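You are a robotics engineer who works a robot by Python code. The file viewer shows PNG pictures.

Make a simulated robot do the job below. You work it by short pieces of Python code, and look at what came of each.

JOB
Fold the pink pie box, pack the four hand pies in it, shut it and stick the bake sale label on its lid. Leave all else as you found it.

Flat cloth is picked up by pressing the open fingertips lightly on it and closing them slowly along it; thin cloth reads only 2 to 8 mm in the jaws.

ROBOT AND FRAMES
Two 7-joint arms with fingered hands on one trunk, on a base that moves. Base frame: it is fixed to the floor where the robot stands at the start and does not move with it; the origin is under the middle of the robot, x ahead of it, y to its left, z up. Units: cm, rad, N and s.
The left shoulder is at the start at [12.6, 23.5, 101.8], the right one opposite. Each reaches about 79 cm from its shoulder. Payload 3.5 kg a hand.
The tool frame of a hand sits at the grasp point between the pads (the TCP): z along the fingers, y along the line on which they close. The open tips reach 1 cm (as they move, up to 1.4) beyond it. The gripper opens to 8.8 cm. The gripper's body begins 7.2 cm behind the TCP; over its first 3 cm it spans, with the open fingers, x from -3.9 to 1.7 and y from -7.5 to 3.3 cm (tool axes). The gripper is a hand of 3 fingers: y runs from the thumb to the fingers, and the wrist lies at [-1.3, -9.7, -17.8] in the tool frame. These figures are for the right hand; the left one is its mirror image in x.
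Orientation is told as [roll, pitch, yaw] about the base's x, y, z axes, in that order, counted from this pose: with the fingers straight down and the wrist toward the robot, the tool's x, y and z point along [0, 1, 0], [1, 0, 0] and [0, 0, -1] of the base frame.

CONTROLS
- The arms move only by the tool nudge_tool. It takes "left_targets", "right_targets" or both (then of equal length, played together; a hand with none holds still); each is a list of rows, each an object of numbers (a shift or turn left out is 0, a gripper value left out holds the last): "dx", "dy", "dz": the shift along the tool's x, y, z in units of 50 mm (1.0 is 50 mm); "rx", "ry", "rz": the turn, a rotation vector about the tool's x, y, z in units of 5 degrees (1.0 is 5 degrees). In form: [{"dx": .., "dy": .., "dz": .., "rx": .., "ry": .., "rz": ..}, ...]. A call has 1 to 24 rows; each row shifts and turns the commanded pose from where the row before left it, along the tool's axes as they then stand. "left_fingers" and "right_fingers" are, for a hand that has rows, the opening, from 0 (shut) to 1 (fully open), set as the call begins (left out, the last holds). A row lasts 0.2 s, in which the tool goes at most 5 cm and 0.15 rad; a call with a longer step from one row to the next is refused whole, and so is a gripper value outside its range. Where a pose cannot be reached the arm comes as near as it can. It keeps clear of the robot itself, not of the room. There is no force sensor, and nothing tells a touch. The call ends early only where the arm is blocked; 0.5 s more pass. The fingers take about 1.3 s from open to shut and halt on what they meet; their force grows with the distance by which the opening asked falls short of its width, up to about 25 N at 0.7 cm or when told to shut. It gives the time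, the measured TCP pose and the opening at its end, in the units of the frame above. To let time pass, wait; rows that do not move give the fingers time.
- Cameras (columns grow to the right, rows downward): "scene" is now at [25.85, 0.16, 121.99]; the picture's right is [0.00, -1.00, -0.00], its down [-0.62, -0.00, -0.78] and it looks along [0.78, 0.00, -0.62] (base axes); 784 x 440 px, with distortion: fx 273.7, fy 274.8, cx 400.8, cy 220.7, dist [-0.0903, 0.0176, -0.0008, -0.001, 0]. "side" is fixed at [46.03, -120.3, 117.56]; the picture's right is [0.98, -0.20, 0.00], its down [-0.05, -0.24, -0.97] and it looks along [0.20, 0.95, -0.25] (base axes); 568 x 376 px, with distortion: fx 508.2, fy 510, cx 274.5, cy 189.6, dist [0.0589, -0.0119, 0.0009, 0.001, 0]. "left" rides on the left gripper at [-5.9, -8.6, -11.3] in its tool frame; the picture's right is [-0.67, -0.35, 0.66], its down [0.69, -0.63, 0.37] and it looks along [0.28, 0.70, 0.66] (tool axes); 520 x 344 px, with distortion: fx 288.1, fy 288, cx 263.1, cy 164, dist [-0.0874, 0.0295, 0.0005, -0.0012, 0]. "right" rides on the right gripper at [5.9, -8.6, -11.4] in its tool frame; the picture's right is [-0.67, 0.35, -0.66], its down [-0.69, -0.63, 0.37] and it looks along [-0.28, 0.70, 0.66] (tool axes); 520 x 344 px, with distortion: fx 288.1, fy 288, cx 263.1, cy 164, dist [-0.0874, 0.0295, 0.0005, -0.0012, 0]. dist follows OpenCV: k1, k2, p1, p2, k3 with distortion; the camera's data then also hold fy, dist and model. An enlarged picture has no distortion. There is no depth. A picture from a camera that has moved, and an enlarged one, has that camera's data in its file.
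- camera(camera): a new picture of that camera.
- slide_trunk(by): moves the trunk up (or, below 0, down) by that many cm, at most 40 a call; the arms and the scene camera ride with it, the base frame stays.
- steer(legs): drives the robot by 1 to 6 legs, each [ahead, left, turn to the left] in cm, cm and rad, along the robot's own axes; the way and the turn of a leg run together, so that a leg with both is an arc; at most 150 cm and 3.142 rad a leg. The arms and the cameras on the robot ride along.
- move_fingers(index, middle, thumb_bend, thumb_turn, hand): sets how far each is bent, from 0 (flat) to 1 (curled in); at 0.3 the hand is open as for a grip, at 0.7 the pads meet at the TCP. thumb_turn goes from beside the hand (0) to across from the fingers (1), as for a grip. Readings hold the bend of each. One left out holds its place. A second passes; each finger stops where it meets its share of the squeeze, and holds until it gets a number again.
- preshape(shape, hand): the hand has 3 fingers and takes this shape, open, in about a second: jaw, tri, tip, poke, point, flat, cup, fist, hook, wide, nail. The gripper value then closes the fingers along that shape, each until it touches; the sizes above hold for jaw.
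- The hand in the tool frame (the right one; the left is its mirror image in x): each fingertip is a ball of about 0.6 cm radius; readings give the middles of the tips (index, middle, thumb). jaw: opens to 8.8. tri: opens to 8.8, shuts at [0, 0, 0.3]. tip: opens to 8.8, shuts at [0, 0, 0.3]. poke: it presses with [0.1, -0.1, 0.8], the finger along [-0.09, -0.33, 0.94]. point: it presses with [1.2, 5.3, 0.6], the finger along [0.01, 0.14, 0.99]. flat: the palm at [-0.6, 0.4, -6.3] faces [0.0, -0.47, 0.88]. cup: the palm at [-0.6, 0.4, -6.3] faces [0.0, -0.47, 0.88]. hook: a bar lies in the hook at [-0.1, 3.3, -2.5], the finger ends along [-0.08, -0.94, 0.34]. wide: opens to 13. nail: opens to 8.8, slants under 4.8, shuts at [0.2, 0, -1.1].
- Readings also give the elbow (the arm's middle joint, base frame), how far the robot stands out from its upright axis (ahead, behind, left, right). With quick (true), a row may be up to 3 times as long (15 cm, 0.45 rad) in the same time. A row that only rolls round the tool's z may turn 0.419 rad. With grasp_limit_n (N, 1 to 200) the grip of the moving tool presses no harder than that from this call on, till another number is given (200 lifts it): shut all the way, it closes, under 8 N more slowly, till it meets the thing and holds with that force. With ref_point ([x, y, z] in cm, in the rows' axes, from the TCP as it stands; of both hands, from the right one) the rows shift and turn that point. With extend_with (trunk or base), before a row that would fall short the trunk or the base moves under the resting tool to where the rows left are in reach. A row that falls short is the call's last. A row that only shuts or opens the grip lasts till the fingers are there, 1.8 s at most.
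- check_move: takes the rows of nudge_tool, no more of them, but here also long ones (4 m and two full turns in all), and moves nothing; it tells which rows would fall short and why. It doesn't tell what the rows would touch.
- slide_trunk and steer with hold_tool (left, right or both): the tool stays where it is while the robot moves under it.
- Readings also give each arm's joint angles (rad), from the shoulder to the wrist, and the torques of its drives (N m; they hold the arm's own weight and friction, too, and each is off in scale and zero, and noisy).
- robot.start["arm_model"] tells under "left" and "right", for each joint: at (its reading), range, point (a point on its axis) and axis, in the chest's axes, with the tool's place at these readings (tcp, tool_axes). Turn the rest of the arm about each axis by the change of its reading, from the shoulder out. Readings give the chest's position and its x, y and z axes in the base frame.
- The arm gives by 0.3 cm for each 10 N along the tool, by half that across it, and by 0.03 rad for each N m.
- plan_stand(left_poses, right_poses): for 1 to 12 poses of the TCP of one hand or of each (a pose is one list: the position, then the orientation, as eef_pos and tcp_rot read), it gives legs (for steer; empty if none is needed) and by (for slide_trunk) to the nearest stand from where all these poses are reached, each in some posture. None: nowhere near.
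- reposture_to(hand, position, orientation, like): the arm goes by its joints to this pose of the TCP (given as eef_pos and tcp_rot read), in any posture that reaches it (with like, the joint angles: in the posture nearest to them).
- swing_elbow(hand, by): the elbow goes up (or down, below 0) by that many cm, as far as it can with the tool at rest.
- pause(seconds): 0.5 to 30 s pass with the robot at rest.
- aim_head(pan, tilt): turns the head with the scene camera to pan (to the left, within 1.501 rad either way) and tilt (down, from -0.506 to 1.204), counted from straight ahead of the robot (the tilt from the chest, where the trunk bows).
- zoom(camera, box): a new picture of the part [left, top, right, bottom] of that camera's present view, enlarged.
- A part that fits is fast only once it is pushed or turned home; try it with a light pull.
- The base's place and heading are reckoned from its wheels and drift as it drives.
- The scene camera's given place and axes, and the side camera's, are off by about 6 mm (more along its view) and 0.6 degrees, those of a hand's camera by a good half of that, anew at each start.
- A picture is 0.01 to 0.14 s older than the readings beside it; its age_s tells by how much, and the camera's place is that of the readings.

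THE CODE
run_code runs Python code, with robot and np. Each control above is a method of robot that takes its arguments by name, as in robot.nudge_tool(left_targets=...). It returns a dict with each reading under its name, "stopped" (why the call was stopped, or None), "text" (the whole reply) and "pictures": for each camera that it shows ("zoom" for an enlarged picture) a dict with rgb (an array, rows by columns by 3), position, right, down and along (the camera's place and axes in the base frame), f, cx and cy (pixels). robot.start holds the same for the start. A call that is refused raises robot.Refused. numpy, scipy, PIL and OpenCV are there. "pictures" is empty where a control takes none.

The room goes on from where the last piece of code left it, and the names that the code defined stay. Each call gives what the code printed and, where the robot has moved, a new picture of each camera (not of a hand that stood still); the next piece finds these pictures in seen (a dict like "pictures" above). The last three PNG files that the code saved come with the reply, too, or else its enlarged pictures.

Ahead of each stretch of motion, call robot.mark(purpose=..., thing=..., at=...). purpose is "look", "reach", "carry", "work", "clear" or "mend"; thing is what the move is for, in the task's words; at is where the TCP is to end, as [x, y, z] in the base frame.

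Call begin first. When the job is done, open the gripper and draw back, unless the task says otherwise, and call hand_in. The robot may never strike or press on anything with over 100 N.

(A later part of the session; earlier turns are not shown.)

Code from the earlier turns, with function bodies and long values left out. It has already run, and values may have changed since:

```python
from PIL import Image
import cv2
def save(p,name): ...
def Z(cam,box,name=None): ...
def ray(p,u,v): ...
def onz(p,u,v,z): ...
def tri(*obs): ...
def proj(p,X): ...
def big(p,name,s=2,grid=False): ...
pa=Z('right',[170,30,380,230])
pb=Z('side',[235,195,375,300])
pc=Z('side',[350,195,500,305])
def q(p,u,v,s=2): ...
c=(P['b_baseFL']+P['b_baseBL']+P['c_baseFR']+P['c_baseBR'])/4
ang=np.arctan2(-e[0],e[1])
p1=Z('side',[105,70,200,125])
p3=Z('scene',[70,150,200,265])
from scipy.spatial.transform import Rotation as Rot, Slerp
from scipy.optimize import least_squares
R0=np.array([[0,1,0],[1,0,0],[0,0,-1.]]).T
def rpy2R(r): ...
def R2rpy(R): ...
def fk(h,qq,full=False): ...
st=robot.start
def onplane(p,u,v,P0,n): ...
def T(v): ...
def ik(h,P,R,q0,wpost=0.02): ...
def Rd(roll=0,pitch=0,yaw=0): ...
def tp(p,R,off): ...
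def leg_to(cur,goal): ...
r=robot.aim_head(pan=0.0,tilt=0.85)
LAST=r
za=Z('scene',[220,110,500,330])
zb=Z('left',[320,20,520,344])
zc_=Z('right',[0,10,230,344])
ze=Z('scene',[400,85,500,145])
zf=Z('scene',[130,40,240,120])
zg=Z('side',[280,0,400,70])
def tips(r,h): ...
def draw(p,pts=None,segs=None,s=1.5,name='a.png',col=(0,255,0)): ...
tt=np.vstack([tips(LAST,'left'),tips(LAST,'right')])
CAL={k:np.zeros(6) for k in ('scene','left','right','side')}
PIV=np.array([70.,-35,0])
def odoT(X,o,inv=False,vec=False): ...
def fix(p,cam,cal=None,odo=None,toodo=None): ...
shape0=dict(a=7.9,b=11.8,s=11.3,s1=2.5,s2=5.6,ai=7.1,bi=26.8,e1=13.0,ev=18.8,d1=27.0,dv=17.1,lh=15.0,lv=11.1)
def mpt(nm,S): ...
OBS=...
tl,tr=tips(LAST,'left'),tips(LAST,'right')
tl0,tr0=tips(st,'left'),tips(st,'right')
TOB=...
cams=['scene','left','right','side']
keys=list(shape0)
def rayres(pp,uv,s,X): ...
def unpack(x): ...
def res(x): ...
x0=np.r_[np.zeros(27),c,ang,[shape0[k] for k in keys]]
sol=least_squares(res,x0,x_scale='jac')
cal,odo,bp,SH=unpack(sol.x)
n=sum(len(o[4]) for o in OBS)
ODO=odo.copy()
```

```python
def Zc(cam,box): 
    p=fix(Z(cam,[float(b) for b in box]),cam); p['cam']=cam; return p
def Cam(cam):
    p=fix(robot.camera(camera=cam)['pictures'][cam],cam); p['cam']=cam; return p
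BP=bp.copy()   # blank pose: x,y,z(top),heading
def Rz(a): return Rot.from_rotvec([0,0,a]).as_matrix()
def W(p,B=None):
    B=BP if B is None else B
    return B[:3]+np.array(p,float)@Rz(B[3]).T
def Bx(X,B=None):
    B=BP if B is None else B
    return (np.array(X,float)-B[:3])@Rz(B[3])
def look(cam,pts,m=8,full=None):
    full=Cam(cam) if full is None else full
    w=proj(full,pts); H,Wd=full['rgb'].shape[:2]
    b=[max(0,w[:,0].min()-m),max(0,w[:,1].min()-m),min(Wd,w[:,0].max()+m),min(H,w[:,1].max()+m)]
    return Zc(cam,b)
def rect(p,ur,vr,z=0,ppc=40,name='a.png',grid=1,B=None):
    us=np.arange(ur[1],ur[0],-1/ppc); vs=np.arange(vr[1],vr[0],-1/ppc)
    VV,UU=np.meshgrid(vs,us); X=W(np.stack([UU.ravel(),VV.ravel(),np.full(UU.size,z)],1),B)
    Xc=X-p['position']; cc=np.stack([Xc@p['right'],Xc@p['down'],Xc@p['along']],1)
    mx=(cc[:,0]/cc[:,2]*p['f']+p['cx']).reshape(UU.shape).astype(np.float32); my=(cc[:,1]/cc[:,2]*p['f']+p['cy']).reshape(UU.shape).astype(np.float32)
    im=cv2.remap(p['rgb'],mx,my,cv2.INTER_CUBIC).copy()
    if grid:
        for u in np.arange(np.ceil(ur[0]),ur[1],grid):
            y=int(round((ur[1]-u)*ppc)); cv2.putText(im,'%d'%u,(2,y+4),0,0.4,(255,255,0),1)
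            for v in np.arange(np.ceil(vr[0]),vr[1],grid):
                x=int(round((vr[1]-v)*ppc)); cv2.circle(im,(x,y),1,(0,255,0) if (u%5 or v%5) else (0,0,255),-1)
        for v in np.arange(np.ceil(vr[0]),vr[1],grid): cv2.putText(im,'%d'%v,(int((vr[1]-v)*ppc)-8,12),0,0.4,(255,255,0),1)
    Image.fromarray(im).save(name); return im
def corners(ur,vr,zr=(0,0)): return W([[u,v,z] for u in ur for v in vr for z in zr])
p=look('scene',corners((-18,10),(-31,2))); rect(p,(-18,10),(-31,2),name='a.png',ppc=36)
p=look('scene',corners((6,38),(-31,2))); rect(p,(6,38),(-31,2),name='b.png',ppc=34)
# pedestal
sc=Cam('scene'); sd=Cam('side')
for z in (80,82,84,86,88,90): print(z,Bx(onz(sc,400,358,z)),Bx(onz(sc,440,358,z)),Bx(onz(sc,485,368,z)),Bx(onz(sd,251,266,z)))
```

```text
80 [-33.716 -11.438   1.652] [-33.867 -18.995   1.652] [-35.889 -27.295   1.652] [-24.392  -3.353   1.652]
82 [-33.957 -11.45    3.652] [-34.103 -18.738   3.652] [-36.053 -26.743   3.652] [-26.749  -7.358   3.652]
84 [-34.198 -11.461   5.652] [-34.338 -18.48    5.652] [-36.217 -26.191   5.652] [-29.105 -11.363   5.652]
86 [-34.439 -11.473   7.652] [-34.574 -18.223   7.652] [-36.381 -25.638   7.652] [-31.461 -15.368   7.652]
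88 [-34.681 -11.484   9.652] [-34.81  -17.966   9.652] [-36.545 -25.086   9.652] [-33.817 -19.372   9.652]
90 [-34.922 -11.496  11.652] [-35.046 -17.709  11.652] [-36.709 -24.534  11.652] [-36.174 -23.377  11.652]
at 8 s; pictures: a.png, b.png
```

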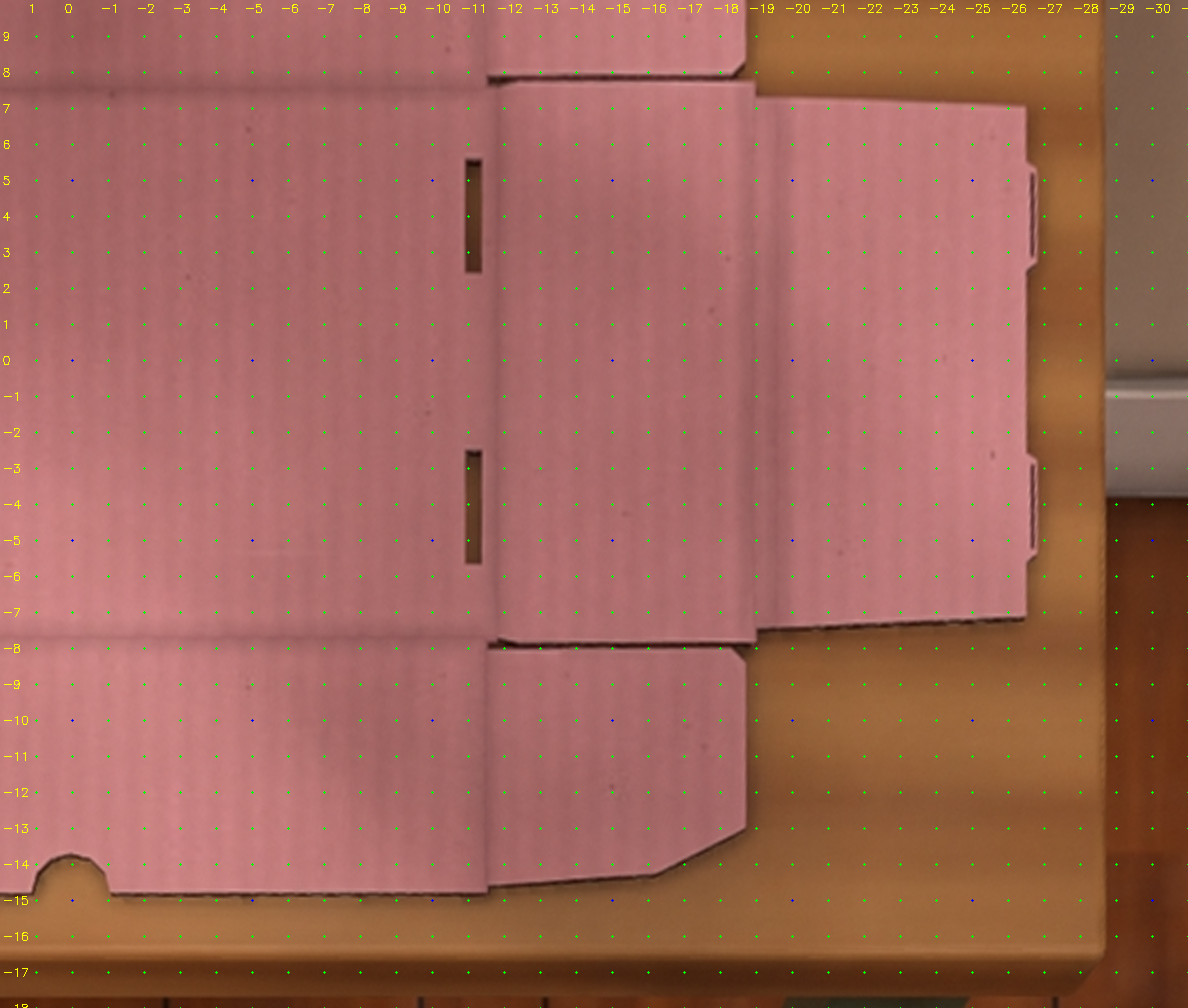

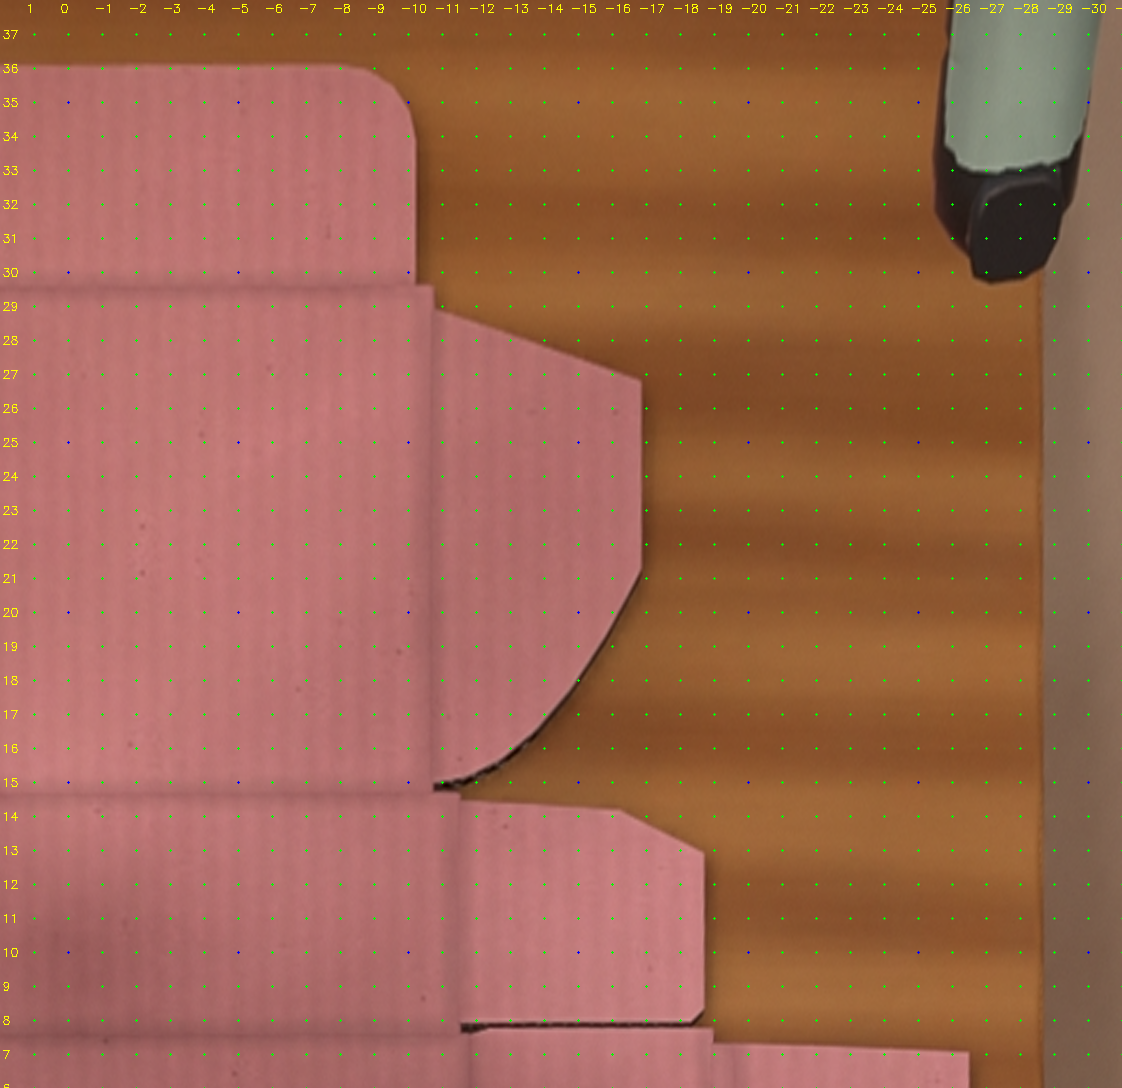

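```python
B0=BP.copy()
def Rb(*seq,B=None):
    R=R0.copy()
    for ax,a in zip(seq[::2],seq[1::2]): R=Rot.from_euler(ax,a,degrees=True).as_matrix()@R
    return Rz((BP if B is None else B)[3])@R
def meas(h,r=None):
    r=LAST if r is None else r
    return np.array(r[h+'_eef_pos'],float),rpy2R(r[h+'_tcp_rot'])
CMD={h:meas(h) for h in ('left','right')}
def ftips(h): return np.array(LAST[h+'_fingertips'])
def rang(A,B_): return np.linalg.norm(Rot.from_matrix(A.T@B_).as_rotvec())
def seg(a,b,step=4.0,astep=0.13,off=np.zeros(3),n=None):
    pa_,pb_=a[0]+a[1]@off,b[0]+b[1]@off; w=Rot.from_matrix(a[1].T@b[1]).as_rotvec()
    if n is None: n=max(1,int(np.ceil(max(np.linalg.norm(pb_-pa_)/step,np.linalg.norm(b[0]-a[0])/step,np.linalg.norm(w)/astep)-1e-6)))
    out=[]
    for i in range(1,n+1):
        R=a[1]@Rot.from_rotvec(w*i/n).as_matrix(); out.append((pa_+(pb_-pa_)*i/n-R@off,R))
    return out
def path(h,wps,off=np.zeros(3),start=None):
    cur=CMD[h] if start is None else start; out=[]
    for w in wps:
        out+=seg(cur,w[0],step=w[1] if len(w)>1 else 4.0,off=off); cur=w[0]
    return out
def at(pb_,R,off=np.zeros(3),B=None): return (W(pb_,B)-R@np.array(off,float),R)
def torows(cur,poses):
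    rows=[]
    for P_,R in poses:
        d=cur[1].T@(P_-cur[0])/5; w=np.degrees(Rot.from_matrix(cur[1].T@R).as_rotvec())/5
        rows.append(dict(zip(('dx','dy','dz','rx','ry','rz'),[round(float(x),5) for x in np.r_[d,w]]))); cur=(P_,R)
    return rows
def pad(L,Rr):
    n=max(len(L or []),len(Rr or []))
    f=lambda x: (x+[x[-1]]*(n-len(x))) if x else None
    return f(L),f(Rr),n
def check(L=None,R=None):
    L,R,n=pad(L,R); kw={}
    idx=list(range(n)) if n<=24 else sorted(set(np.round(np.linspace(0,n-1,24)).astype(int)))
    if L: kw['left_targets']=torows(CMD['left'],[L[i] for i in idx])
    if R: kw['right_targets']=torows(CMD['right'],[R[i] for i in idx])
    r=robot.check_move(**kw); print('check n=%d:'%n,r['text'])
def status(hs=('left','right')):
    for h in hs:
        P_,R=meas(h); e=Bx(P_)-Bx(CMD[h][0]); w=np.degrees(Rz(-BP[3])@Rot.from_matrix(R@CMD[h][1].T).as_rotvec())
        print(h,'tcp',Bx(P_).round(2),'err',e.round(2),w.round(1),'w',LAST[h+'_width'],'bend',LAST[h+'_bend'])
        print('   tips',Bx(tips(LAST,h)).round(2).tolist(),'tq',LAST[h+'_joint torques'],'q',np.round(LAST[h+'_joint angles'],2).tolist(),'elb',Bx(LAST[h+'_elbow']).round(0))
def go(L=None,R=None,lf=None,rf=None,quiet=False,**extra):
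    global LAST
    L,R,n=pad(L,R); nch=int(np.ceil(n/24)); ch=int(np.ceil(n/nch))
    for i in range(0,n,ch):
        kw=dict(extra)
        if L: kw['left_targets']=torows(CMD['left'],L[i:i+ch])
        if R: kw['right_targets']=torows(CMD['right'],R[i:i+ch])
        if i==0 and lf is not None: kw['left_fingers']=lf
        if i==0 and rf is not None: kw['right_fingers']=rf
        LAST=robot.nudge_tool(**kw)
        if L: CMD['left']=L[i:i+ch][-1]
        if R: CMD['right']=R[i:i+ch][-1]
        first=LAST['text'].split('time:')[0].strip()
        if first: print('NOTE',first)
        if LAST['stopped']:
            print('STOPPED',LAST['stopped']); status(); return False
    if not quiet: print('t',LAST['time']); status()
    return True
def fingers(h,**kw):
    global LAST
    LAST=robot.move_fingers(hand=h,**kw); print(h,LAST[h+'_bend'],LAST[h+'_fingertips'],LAST['stopped'])
def mark(purpose,thing,P_): robot.mark(purpose=purpose,thing=thing,at=[round(float(x),1) for x in P_])
SL=np.array([-11.8,-14.2,0]); B1=np.r_[W(SL),BP[3]]
mark('reach','pink pie box',W([14,-25,3],B1))
fingers('right',index=0,middle=0,thumb_bend=0.6,thumb_turn=1)
RH=Rb('z',-90,'y',-30)
L=path('left',[(at([1,6,8],RH),4.5),(at([1,6,2.5],RH),2.5)])
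check(L=L)
tipR=ftips('right')[1]
for yaw,pit in ((60,0),(70,0),(80,0),(70,-8)):
    R=path('right',[(at([22.5,-20,5],Rb('y',pit,'z',yaw),tipR,B1),4.5),(at([22.5,-15.6,-1.6],Rb('y',pit,'z',yaw),tipR,B1),4.5)],off=tipR); check(R=R)
p=Zc('side',[280,0,440,100]); draw(p,tips(LAST,'right'))
```

```text
right [0.04, 0.01, 0.4, 1.0] [[0.95, 7.59, -1.5], [-0.87, 8.83, -1.57], [-0.02, -1.77, 0.26]] None
check n=16: every row is in reach
left fingertips at the last pose, as now bent (base frame): [[81.2, -21.4, 80.7], [82.4, -21.0, 81.3], [77.9, -12.0, 81.0]]
check n=13: right hand would fall short: row 8, 9, 10, 11 (row 8: joint 7 at its end (1 is at the shoulder); short by 2.7 cm and 0.052 rad; another posture of the arm reaches the last pose; with extend_with the robot looks for a place from which the rows are in reach)
right fingertips at the last pose, as now bent (base frame): [[99.8, -47.1, 76.7], [101.8, -46.1, 76.8], [99.4, -56.6, 74.9]]
check n=13: right hand would fall short: row 7, 8, 9, 10, 11 (row 7: joint 7 at its end (1 is at the shoulder); short by 2.1 cm and 0.052 rad; another posture of the arm reaches the last pose; with extend_with the robot looks for a place from which the rows are in reach)
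right fingertips at the last pose, as now bent (base frame): [[100.0, -47.5, 76.8], [101.8, -46.1, 76.9], [101.2, -56.8, 74.9]]
check n=14: right hand would fall short: row 7, 8, 9, 10, 11, 12 (row 7: joint 7 at its end (1 is at the shoulder); short by 2.9 cm and 0.087 rad; the last pose is in reach with the trunk moved by -10.0 cm; with extend_with the robot looks for a place from which the rows are in reach)
right fingertips at the last pose, as now bent (base frame): [[100.3, -47.7, 76.7], [101.8, -46.1, 76.8], [103.1, -56.7, 74.9]]
check n=14: every row is in reach
right fingertips at the last pose, as now bent (base frame): [[100.0, -47.4, 76.6], [101.8, -46.1, 76.9], [101.2, -56.4, 73.5]]
at 10 s; pictures: scene, right, side, a.png
```

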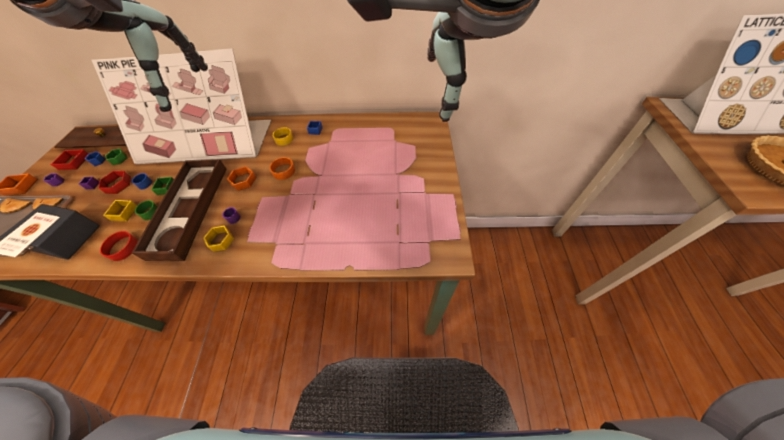

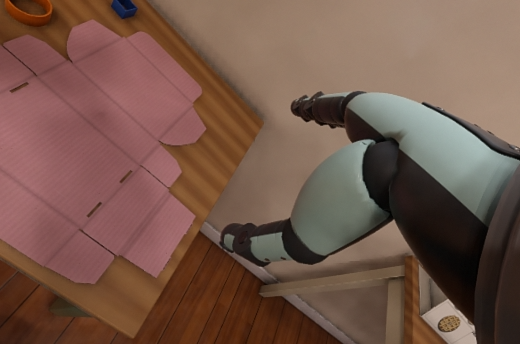

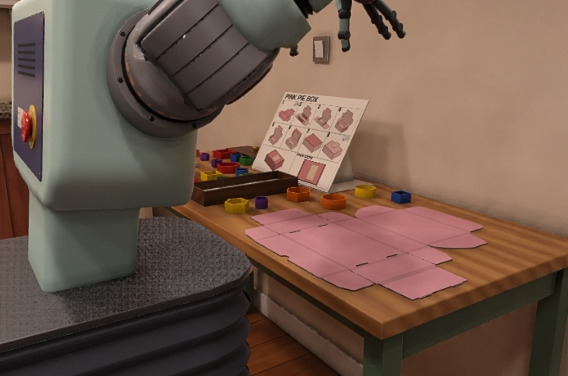

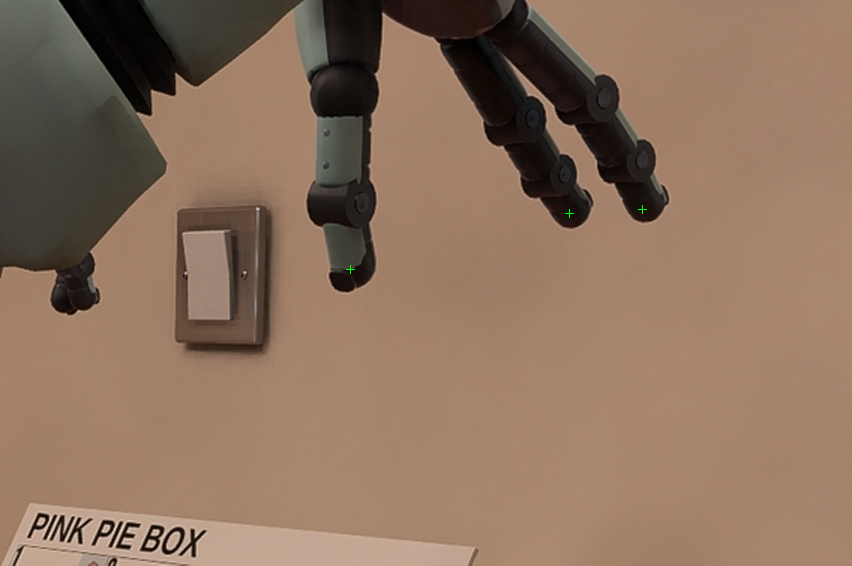

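```python
def ikw(h,pose,q0,wpost=0.02):
    cp=np.array(LAST['chest position']); cR=np.array(LAST['chest axes']).T
    return ik(h,cR.T@(pose[0]-cp),cR.T@pose[1],np.array(q0,float),wpost)
def arcp(phi,r,v,d=0.95):
    f=np.radians(phi); return [7.62+r*np.cos(f)+d*np.sin(f),v,r*np.sin(f)-d*np.cos(f)]
RA=Rb('y',-8,'z',85,'y',-20)
qq=[1.1,0.8,-1.3,1.0,1.5,-1.1,-1.2]
for nm,p_,R in [('pre',[22,-21,9],RA),('under',[22,-15.6,-2.2],RA),('30',arcp(30,12,-9),RA),('60',arcp(60,10,-7),RA),('90',arcp(90,9,-7),RA),('118',arcp(118,9,-7),RA),
   ('front',[-13.3,-6,-2.5],Rb('z',60)),('front2',[-4,-6,5],Rb('z',60)),('ear',[-9,-17,4.5],Rb('z',80)),('earB',[9,-17,4.5],Rb('z',85)),('side',[0,-25,-2.5],Rb('z',90)),('pinch',[0,-3,4],Rb('z',90))]:
    qq,e1,e2=ikw('right',at(p_,R,tipR,B1),qq); print(nm,qq.round(2),round(e1,2),round(e2,3))
    if nm=='pre': qpre=qq.copy()
RH=Rb('z',-90,'y',-33)
qq=LAST['left_joint angles']
for nm,p_,R,B in [('h0',[1,6,.5],RH,B0),('h1',[1,6,.5],RH,B1),('h2',[1,6,.5],Rb('z',-90,'y',-8),B1)]:
    qq,e1,e2=ikw('left',at(p_,R,B=B),qq); print(nm,qq.round(2),round(e1,2),round(e2,3))
print((ftips('left')@(Rz(-BP[3])@RH).T))
```

```text
pre [ 1.06  0.74 -0.63  0.57  2.38 -1.47 -1.54] 0.0 0.0
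under [ 1.08  0.47 -0.8   0.19  2.49 -1.27 -1.91] 0.92 0.041
30 [ 0.97  0.8  -0.96  1.1   2.27 -0.94 -1.4 ] 0.0 0.0
60 [ 0.94  0.98 -1.03  1.49  2.11 -0.77 -1.17] 0.0 0.0
90 [ 0.88  1.11 -1.06  1.74  1.99 -0.66 -1.05] 0.0 0.0
118 [ 0.82  1.2  -1.08  1.9   1.85 -0.56 -0.96] 0.0 0.0
front [ 0.1   1.06 -0.91  2.35  0.72 -0.9   0.35] 0.0 0.0
front2 [ 0.46  1.12 -0.84  2.32  1.15 -1.03  0.39] 0.0 0.0
ear [ 0.09  1.34 -0.44  2.14  1.92 -1.02 -0.7 ] 0.0 0.0
earB [ 0.72  0.95 -0.62  1.38  2.14 -1.49 -0.82] 0.0 0.0
side [ 0.44  1.06 -0.57  1.37  2.22 -1.45 -1.18] 0.0 0.0
pinch [ 0.65  0.85 -0.74  1.83  1.81 -1.34 -0.45] 0.0 0.0
h0 [ 0.72  0.94 -0.9   1.6   1.53 -0.65 -1.05] 0.0 0.0
h1 [ 0.54  0.65 -0.9   2.    0.8  -1.   -0.29] 0.0 0.0
h2 [ 0.74  0.65 -0.9   1.79  1.43 -1.18 -0.29] 0.0 0.0
[[-0.375 -4.93  -0.47 ]
 [ 0.943 -4.97   0.255]
 [ 0.168  4.96  -0.094]]
at 10 s; pictures: none, as the robot has not moved
```

```python
SL=np.array([-12.2,-14.3,0]); B1=np.r_[W(SL,B0),B0[3]]
RA0=Rb('y',-8,'z',72,'y',-20)
pre=at([22,-21,8],RA0,tipR,B1)
qpre,e1,e2=ikw('right',pre,qpre); print(qpre,e1,e2)
print(ikw('right',at([22,-15.6,-2.2],RA0,tipR,B1),qpre))
mark('reach','pink pie box',pre[0])
LAST=robot.reposture_to(hand='right',position=pre[0].tolist(),orientation=R2rpy(pre[1]).tolist(),like=qpre.tolist())
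CMD['right']=pre; print(LAST['stopped']); status()
RH=Rb('y',-1.3,'z',-90,'y',-33)
print((ftips('left')@(Rz(-BP[3])@RH).T))
mark('reach','pink pie box',W([1,6,0.5]))
L=path('left',[(at([1,6,8],RH),4.5),(at([1,6,2.2],RH),2.5)])
go(L=L)
```

```text
[ 0.821  0.859 -0.606  0.978  2.276 -1.112 -1.382] 2.6830702482694386e-05 1.7593216192040007e-06
(array([ 0.827,  0.589, -0.606,  0.665,  2.238, -1.02 , -1.66 ]), np.float64(2.844715660783849e-05), np.float64(1.1392979154291569e-06))
None
left tcp [-5.3  17.27 39.71] err [ 0.03 -0.19  0.09] [0. 0. 0.] w 8.77 bend [0.3, 0.3, 0.3, 0.97]
   tips [[-0.38, 16.6, 39.53], [-0.31, 18.1, 39.42], [-10.25, 17.45, 39.54]] tq [8.48, 4.72, 5.24, -2.2, -0.23, 0.04, 0.09] q [1.46, 1.57, -0.74, 2.0, 2.07, -1.8, 1.39] elb [-33.  38.  47.]
right tcp [  7.5  -43.24   4.2 ] err [-0.  -0.1  0. ] [-0.2  0.4 -0.1] w 8.75 bend [0.0, 0.01, 0.7, 1.0]
   tips [[7.86, -35.53, 7.67], [9.89, -35.38, 8.2], [6.74, -44.79, 3.25]] tq [8.8, 7.63, 4.17, 2.18, 0.27, 0.29, 0.04] q [0.82, 0.89, -0.64, 1.02, 2.29, -1.08, -1.37] elb [-29. -56.  25.]
[[-0.436 -4.933 -0.376]
 [ 0.882 -4.976  0.35 ]
 [ 0.229  4.955 -0.188]]
t 18.9
left tcp [0.87 5.84 2.36] err [-0.13 -0.16  0.16] [-0.3  0.2 -0.1] w 8.77 bend [0.3, 0.3, 0.3, 0.97]
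   tips [[0.43, 0.9, 2.01], [1.75, 0.86, 2.73], [1.11, 10.79, 2.15]] tq [10.71, 6.91, 5.68, 1.69, 0.18, 0.23, 0.06] q [0.73, 0.98, -0.87, 1.66, 1.57, -0.67, -1.03] elb [-30.  33.  24.]
right tcp [  7.49 -43.25   4.2 ] err [-0.   -0.11  0.  ] [-0.2  0.4 -0.2] w 8.64 bend [0.0, 0.01, 0.7, 1.0]
   tips [[7.86, -35.54, 7.67], [9.89, -35.39, 8.2], [6.74, -44.8, 3.25]] tq [8.29, 8.33, 4.13, 2.28, 0.33, 0.22, -0.05] q [0.82, 0.89, -0.64, 1.02, 2.29, -1.08, -1.37] elb [-29. -55.  24.]
at 19 s; pictures: scene, right, left, side
```

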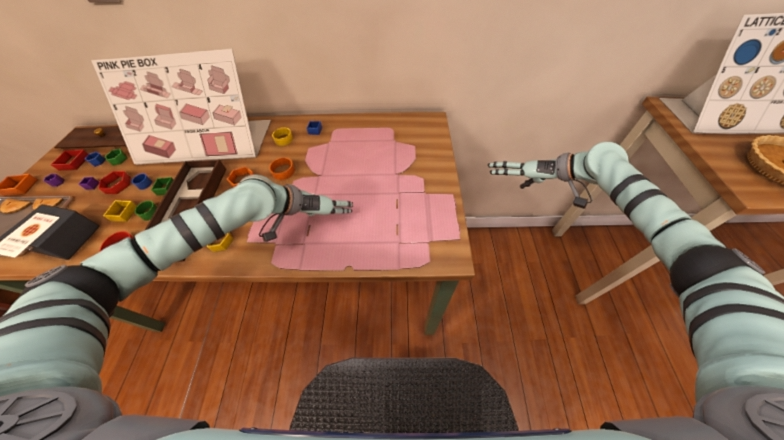

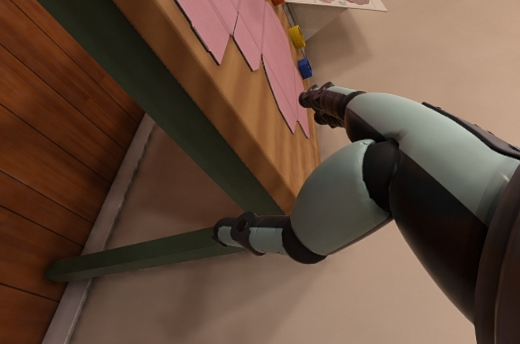

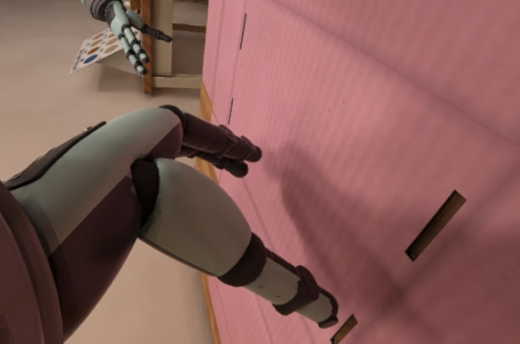

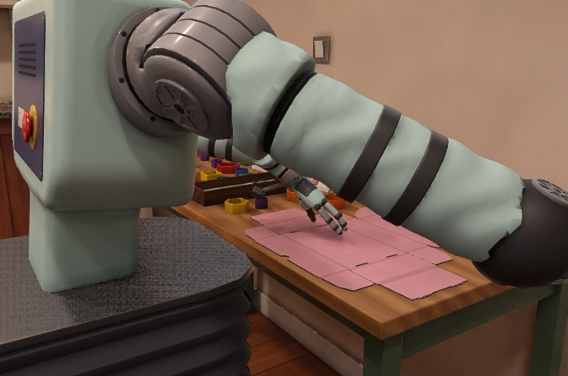

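```python
pl=Cam('left')
draw(pl,W([mpt(k,SH) for k in ('sF2L','sF1L','sB1L','sB2L','sF2R','sF1R','sB1R','sB2R')]),s=2.4,name='a.png')
CMD['left']=meas('left'); CMD['right']=meas('right')
mark('work','pink pie box',W([1,6,0.5]))
go(L=path('left',[(at([1,5.8,1.2],RH),1.2),(at([1,5.8,0.5],RH),0.4)]))
```

```text
t 19.8
left tcp [1.12 5.76 0.69] err [ 0.12 -0.04  0.19] [ 0.1 -0.4  0.3] w 8.78 bend [0.3, 0.3, 0.3, 0.97]
   tips [[0.91, 0.77, 0.4], [2.03, 0.79, 1.04], [1.33, 10.71, 0.52]] tq [8.46, 6.05, 4.18, 1.29, 0.04, 0.01, 0.1] q [0.71, 0.94, -0.88, 1.62, 1.54, -0.64, -1.07] elb [-30.  33.  23.]
right tcp [  7.47 -43.26   4.22] err [-0.03 -0.01  0.02] [0. 0. 0.] w 8.64 bend [0.0, 0.01, 0.7, 1.0]
   tips [[7.84, -35.56, 7.69], [9.87, -35.4, 8.22], [6.71, -44.81, 3.27]] tq [8.87, 7.57, 4.49, 1.98, 0.34, 0.19, -0.07] q [0.82, 0.89, -0.64, 1.02, 2.29, -1.08, -1.37] elb [-29. -55.  25.]
at 20 s; pictures: scene, left, side, a.png
```

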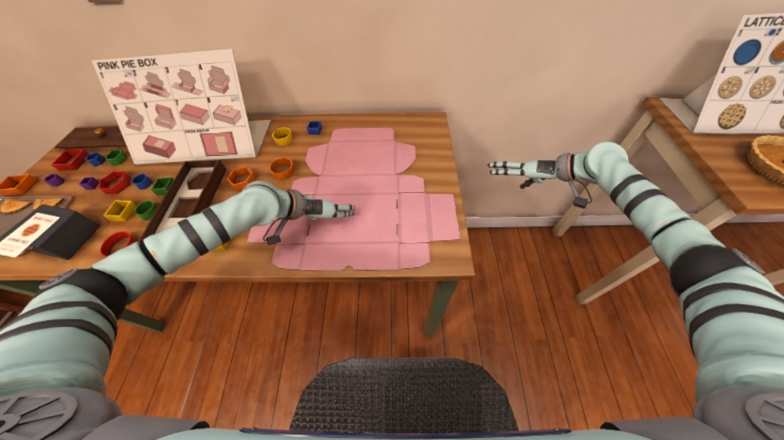

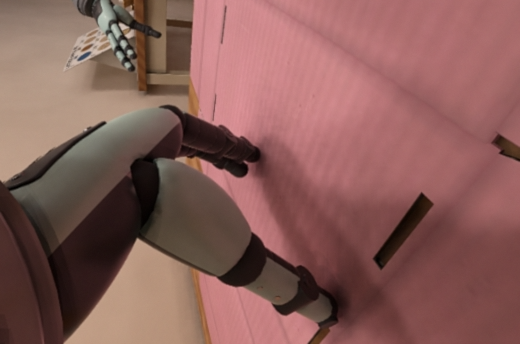

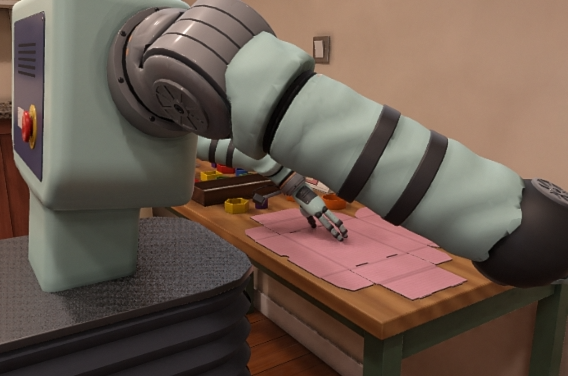

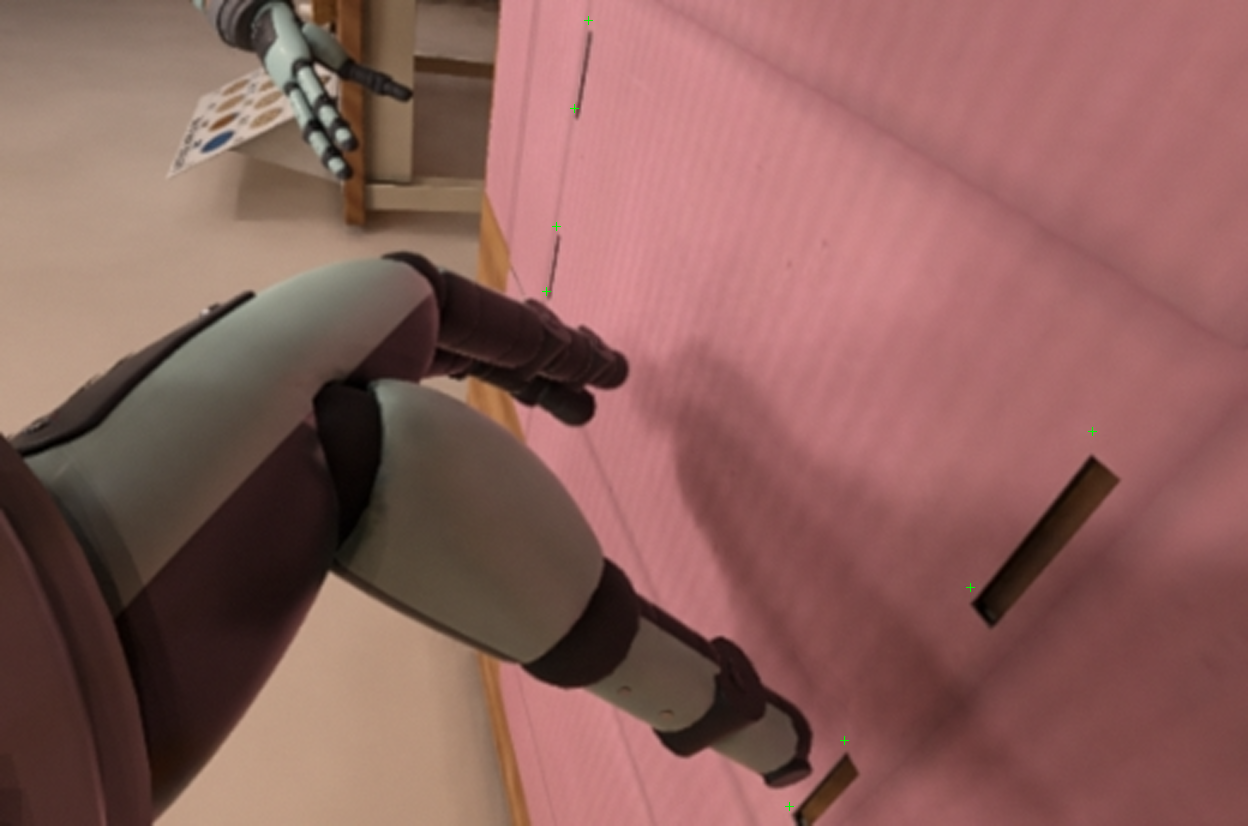

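```python
BP[2]=B0[2]=B1[2]=78.19
mark('work','pink pie box',W([1,5.8,0.5],B1))
a0=at([1,5.8,0.5],RH,B=B0); a1=at([1,5.8,0.5],RH,B=B1)
ss=np.linspace(0,1,13)[1:]; ss=0.5*ss+0.5*(3*ss**2-2*ss**3)
L=[a0]+[(a0[0]+(a1[0]-a0[0])*s,RH) for s in ss]
check(L=L)
go(L=L)
p=look('scene',corners((-30,26),(-43,15))); rect(p,(-18,38),(-29,29),name='a.png',ppc=20,grid=2,B=B1)
```

```text
check n=13: every row is in reach
left fingertips at the last pose, as now bent (base frame): [[75.4, -39.2, 78.3], [76.5, -38.8, 79.0], [72.1, -29.8, 78.5]]
t 22.9
left tcp [-10.88  -8.44   1.04] err [0.32 0.06 0.54] [-0.7 -0.4  0.6] w 7.88 bend [0.42, 0.3, 0.35, 0.97]
   tips [[-10.83, -12.02, 0.56], [-9.95, -13.4, 1.46], [-10.86, -3.39, 0.77]] tq [1.05, 3.37, -2.71, 0.46, 1.28, -0.88, 0.06] q [0.52, 0.65, -0.88, 2.02, 0.79, -0.98, -0.31] elb [-33.  27.  15.]
right tcp [  7.46 -43.23   4.38] err [-0.03  0.02  0.02] [0. 0. 0.] w 8.64 bend [0.0, 0.01, 0.7, 1.0]
   tips [[7.83, -35.52, 7.85], [9.86, -35.37, 8.38], [6.7, -44.77, 3.43]] tq [8.9, 7.43, 4.2, 2.04, 0.29, 0.2, 0.01] q [0.82, 0.89, -0.64, 1.02, 2.29, -1.08, -1.37] elb [-29. -55.  25.]
at 24 s; pictures: scene, left, side, a.png
```

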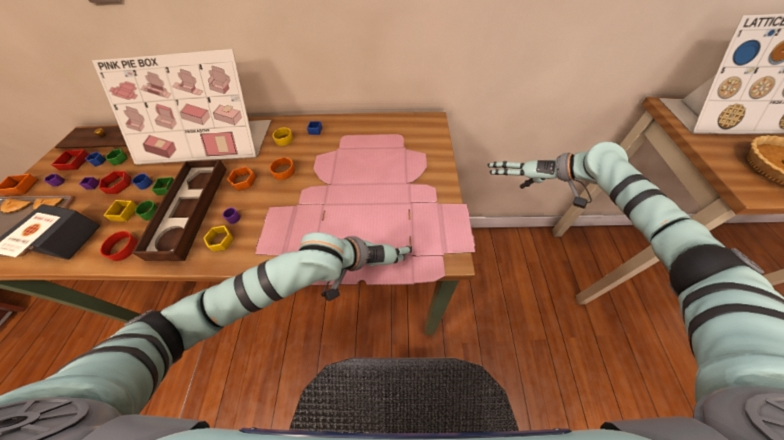

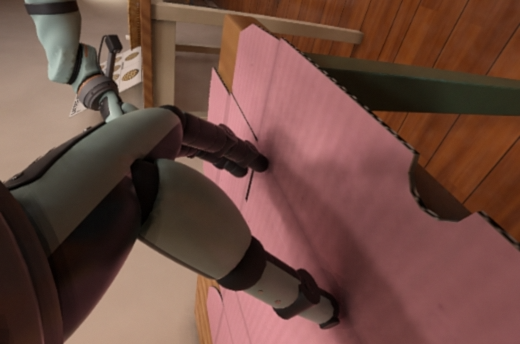

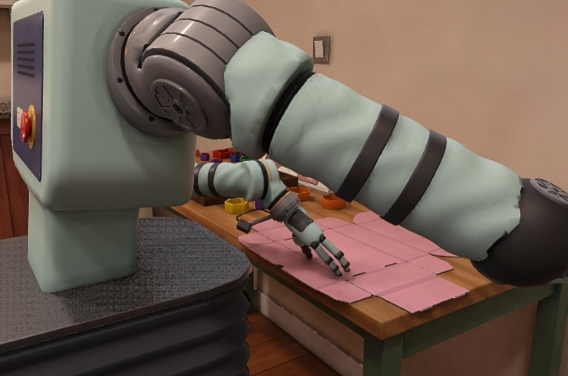

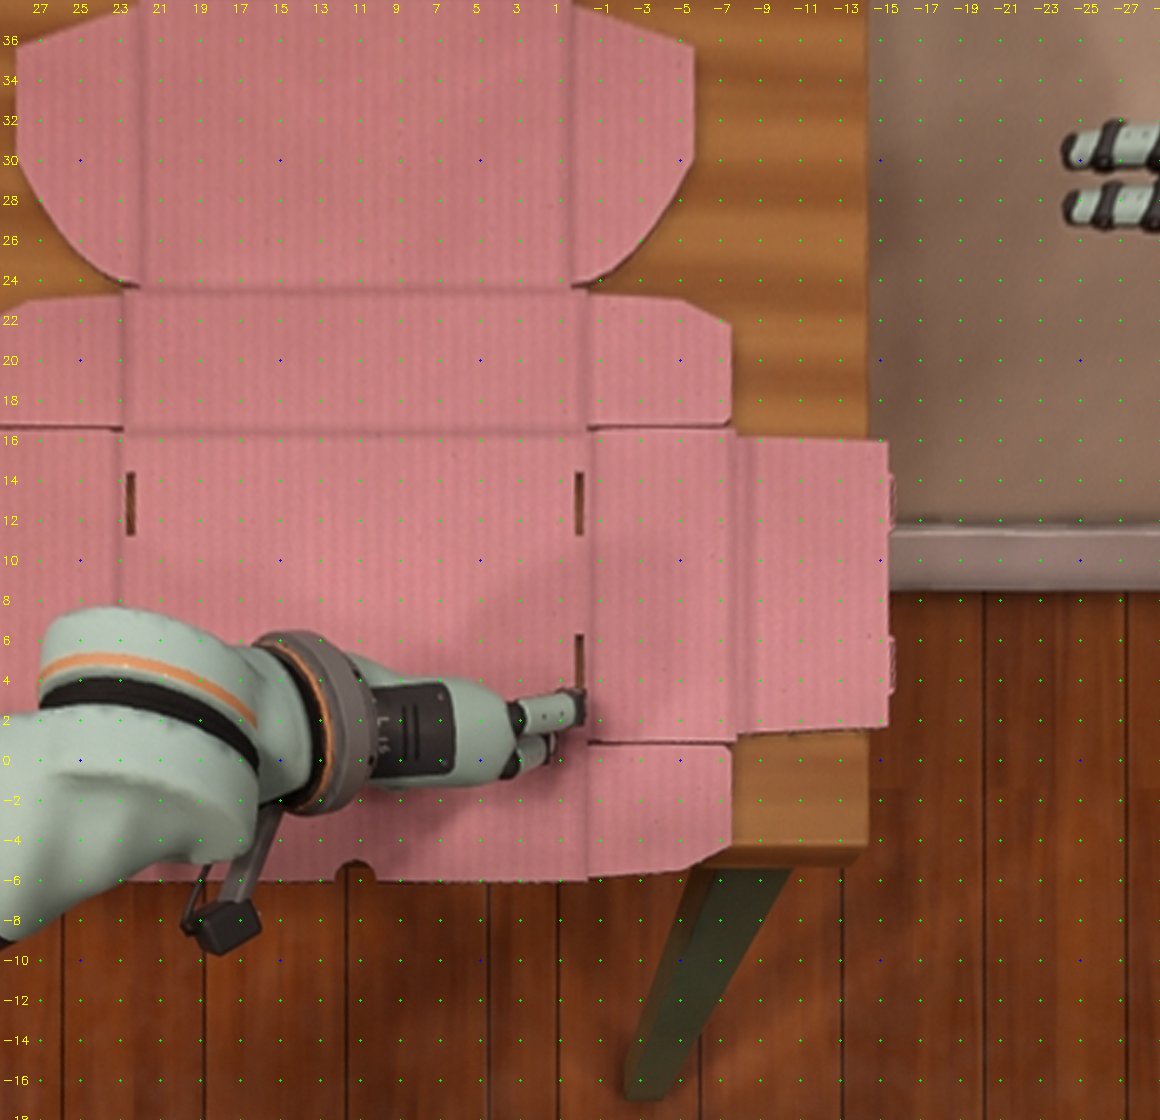

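```python
BP=np.r_[W([8.85,11.1,0],B1),B1[3]]
print(Bx(BP[:3],B0))
RP=Rb('x',4,'y',18,'z',52)
print((ftips('right')@(Rz(-BP[3])@RP).T))
tipR=ftips('right')[1]
mark('mend','pink pie box',at([2.6,-6.3,0.6],RP,tipR)[0])
L=path('left',[(at([1,6.5,3.5],RH,B=B1),1.5),(at([1,16,8],RH,B=B1),3)])
R=path('right',[(at([4,-14,8],RP,tipR),4),(at([2.6,-6.3,2.5],RP,tipR),3),(at([2.6,-6.3,0.9],RP,tipR),1),(at([2.6,-6.3,-0.15],RP,tipR),0.55)],off=tipR)
check(L,R)
go(L,R)
```

```text
[-3.35 -3.2   0.  ]
[[ 4.542  7.119 -0.501]
 [ 6.415  6.407 -1.14 ]
 [-1.571 -1.156  0.238]]
check n=15: every row is in reach
left fingertips at the last pose, as now bent (base frame): [[71.3, -29.2, 85.6], [72.7, -29.4, 86.5], [68.2, -20.3, 86.0]]
right fingertips at the last pose, as now bent (base frame): [[81.6, -31.5, 78.8], [83.6, -31.5, 78.0], [79.1, -41.4, 79.4]]
t 29.6
left tcp [-7.88  4.96  7.97] err [-0.03  0.06 -0.03] [0.3 0.1 0.1] w 8.3 bend [0.3, 0.3, 0.34, 0.97]
   tips [[-8.2, -0.09, 7.66], [-6.99, -0.01, 8.29], [-7.8, 10.06, 7.8]] tq [6.92, 6.54, 5.11, 2.77, -0.08, 0.21, 0.14] q [0.5, 1.05, -0.72, 2.25, 1.11, -0.92, -0.38] elb [-32.  39.  23.]
right tcp [ -3.98 -12.61   0.92] err [-0.16  0.1  -0.07] [ 0.6 -0.7  0.2] w 8.65 bend [0.0, 0.0, 0.7, 1.0]
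   tips [[0.55, -5.47, 0.54], [3.06, -5.52, 0.51], [-5.55, -13.77, 1.13]] tq [9.09, 2.62, 4.63, 1.32, -0.04, 0.15, 0.03] q [1.22, 0.62, -1.36, 1.59, 1.48, -1.17, 0.67] elb [-17. -42.  28.]
at 30 s; pictures: scene, right, left, side
```

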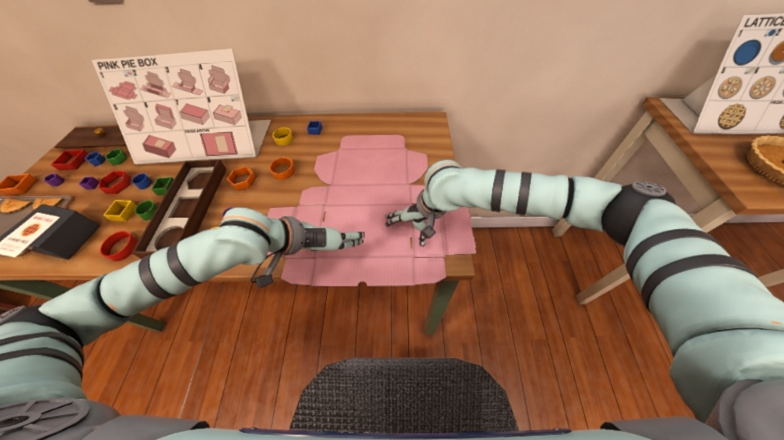

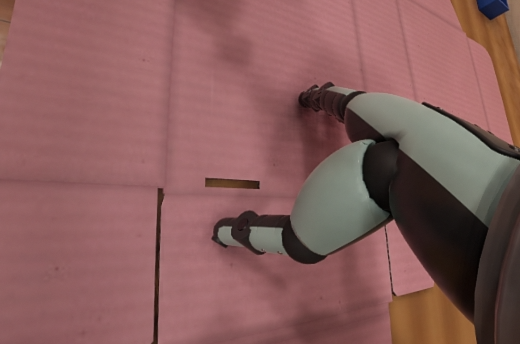

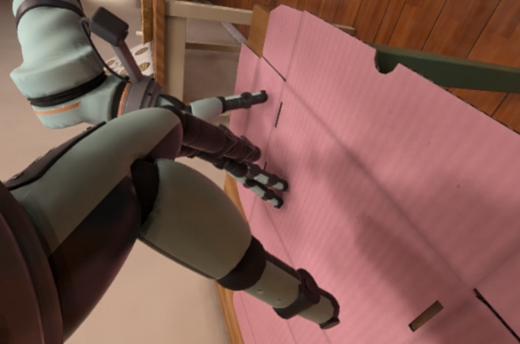

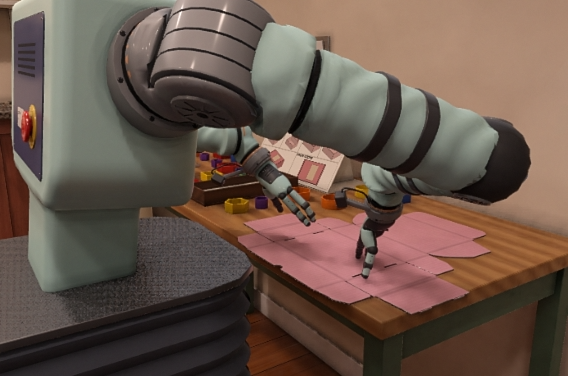

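```python
D=B1[:3]-BP[:3]
RP=Rb('x',4,'y',21,'z',52)
a0=at([2.6,-6.3,-0.35],RP,tipR)
mark('work','pink pie box',a0[0]+D)
R=[(a0[0]+D*s,RP) for s in (0,0.04,0.12,0.22,0.32)]
go(R=R)
p=look('scene',corners((-30,26),(-43,15),(0,0))); rect(p,(-18,38),(-29,29),name='a.png',ppc=20,grid=2,B=np.r_[BP[:3]+0.32*D,BP[3]])
```

```text
t 31.1
left tcp [-7.8   4.93  8.  ] err [0.05 0.03 0.  ] [ 0.3 -0.1  0.2] w 8.3 bend [0.3, 0.3, 0.34, 0.97]
   tips [[-8.11, -0.12, 7.69], [-6.9, -0.05, 8.33], [-7.72, 10.03, 7.83]] tq [7.6, 5.96, 4.71, 2.25, 0.03, 0.28, 0.09] q [0.5, 1.05, -0.72, 2.24, 1.11, -0.92, -0.38] elb [-32.  39.  23.]
right tcp [ -6.4  -15.61   1.68] err [0.2  0.59 0.42] [ 1.6 -1.8  0.5] w 9.04 bend [0.0, 0.0, 0.7, 1.0]
   tips [[-1.92, -8.46, 1.07], [0.25, -9.28, 0.36], [-8.11, -17.06, 2.05]] tq [4.9, 4.94, 1.18, -1.24, 0.29, -1.58, 0.09] q [1.21, 0.74, -1.37, 1.74, 1.48, -1.2, 0.73] elb [-18. -45.  29.]
at 31 s; pictures: scene, right, side, a.png
```

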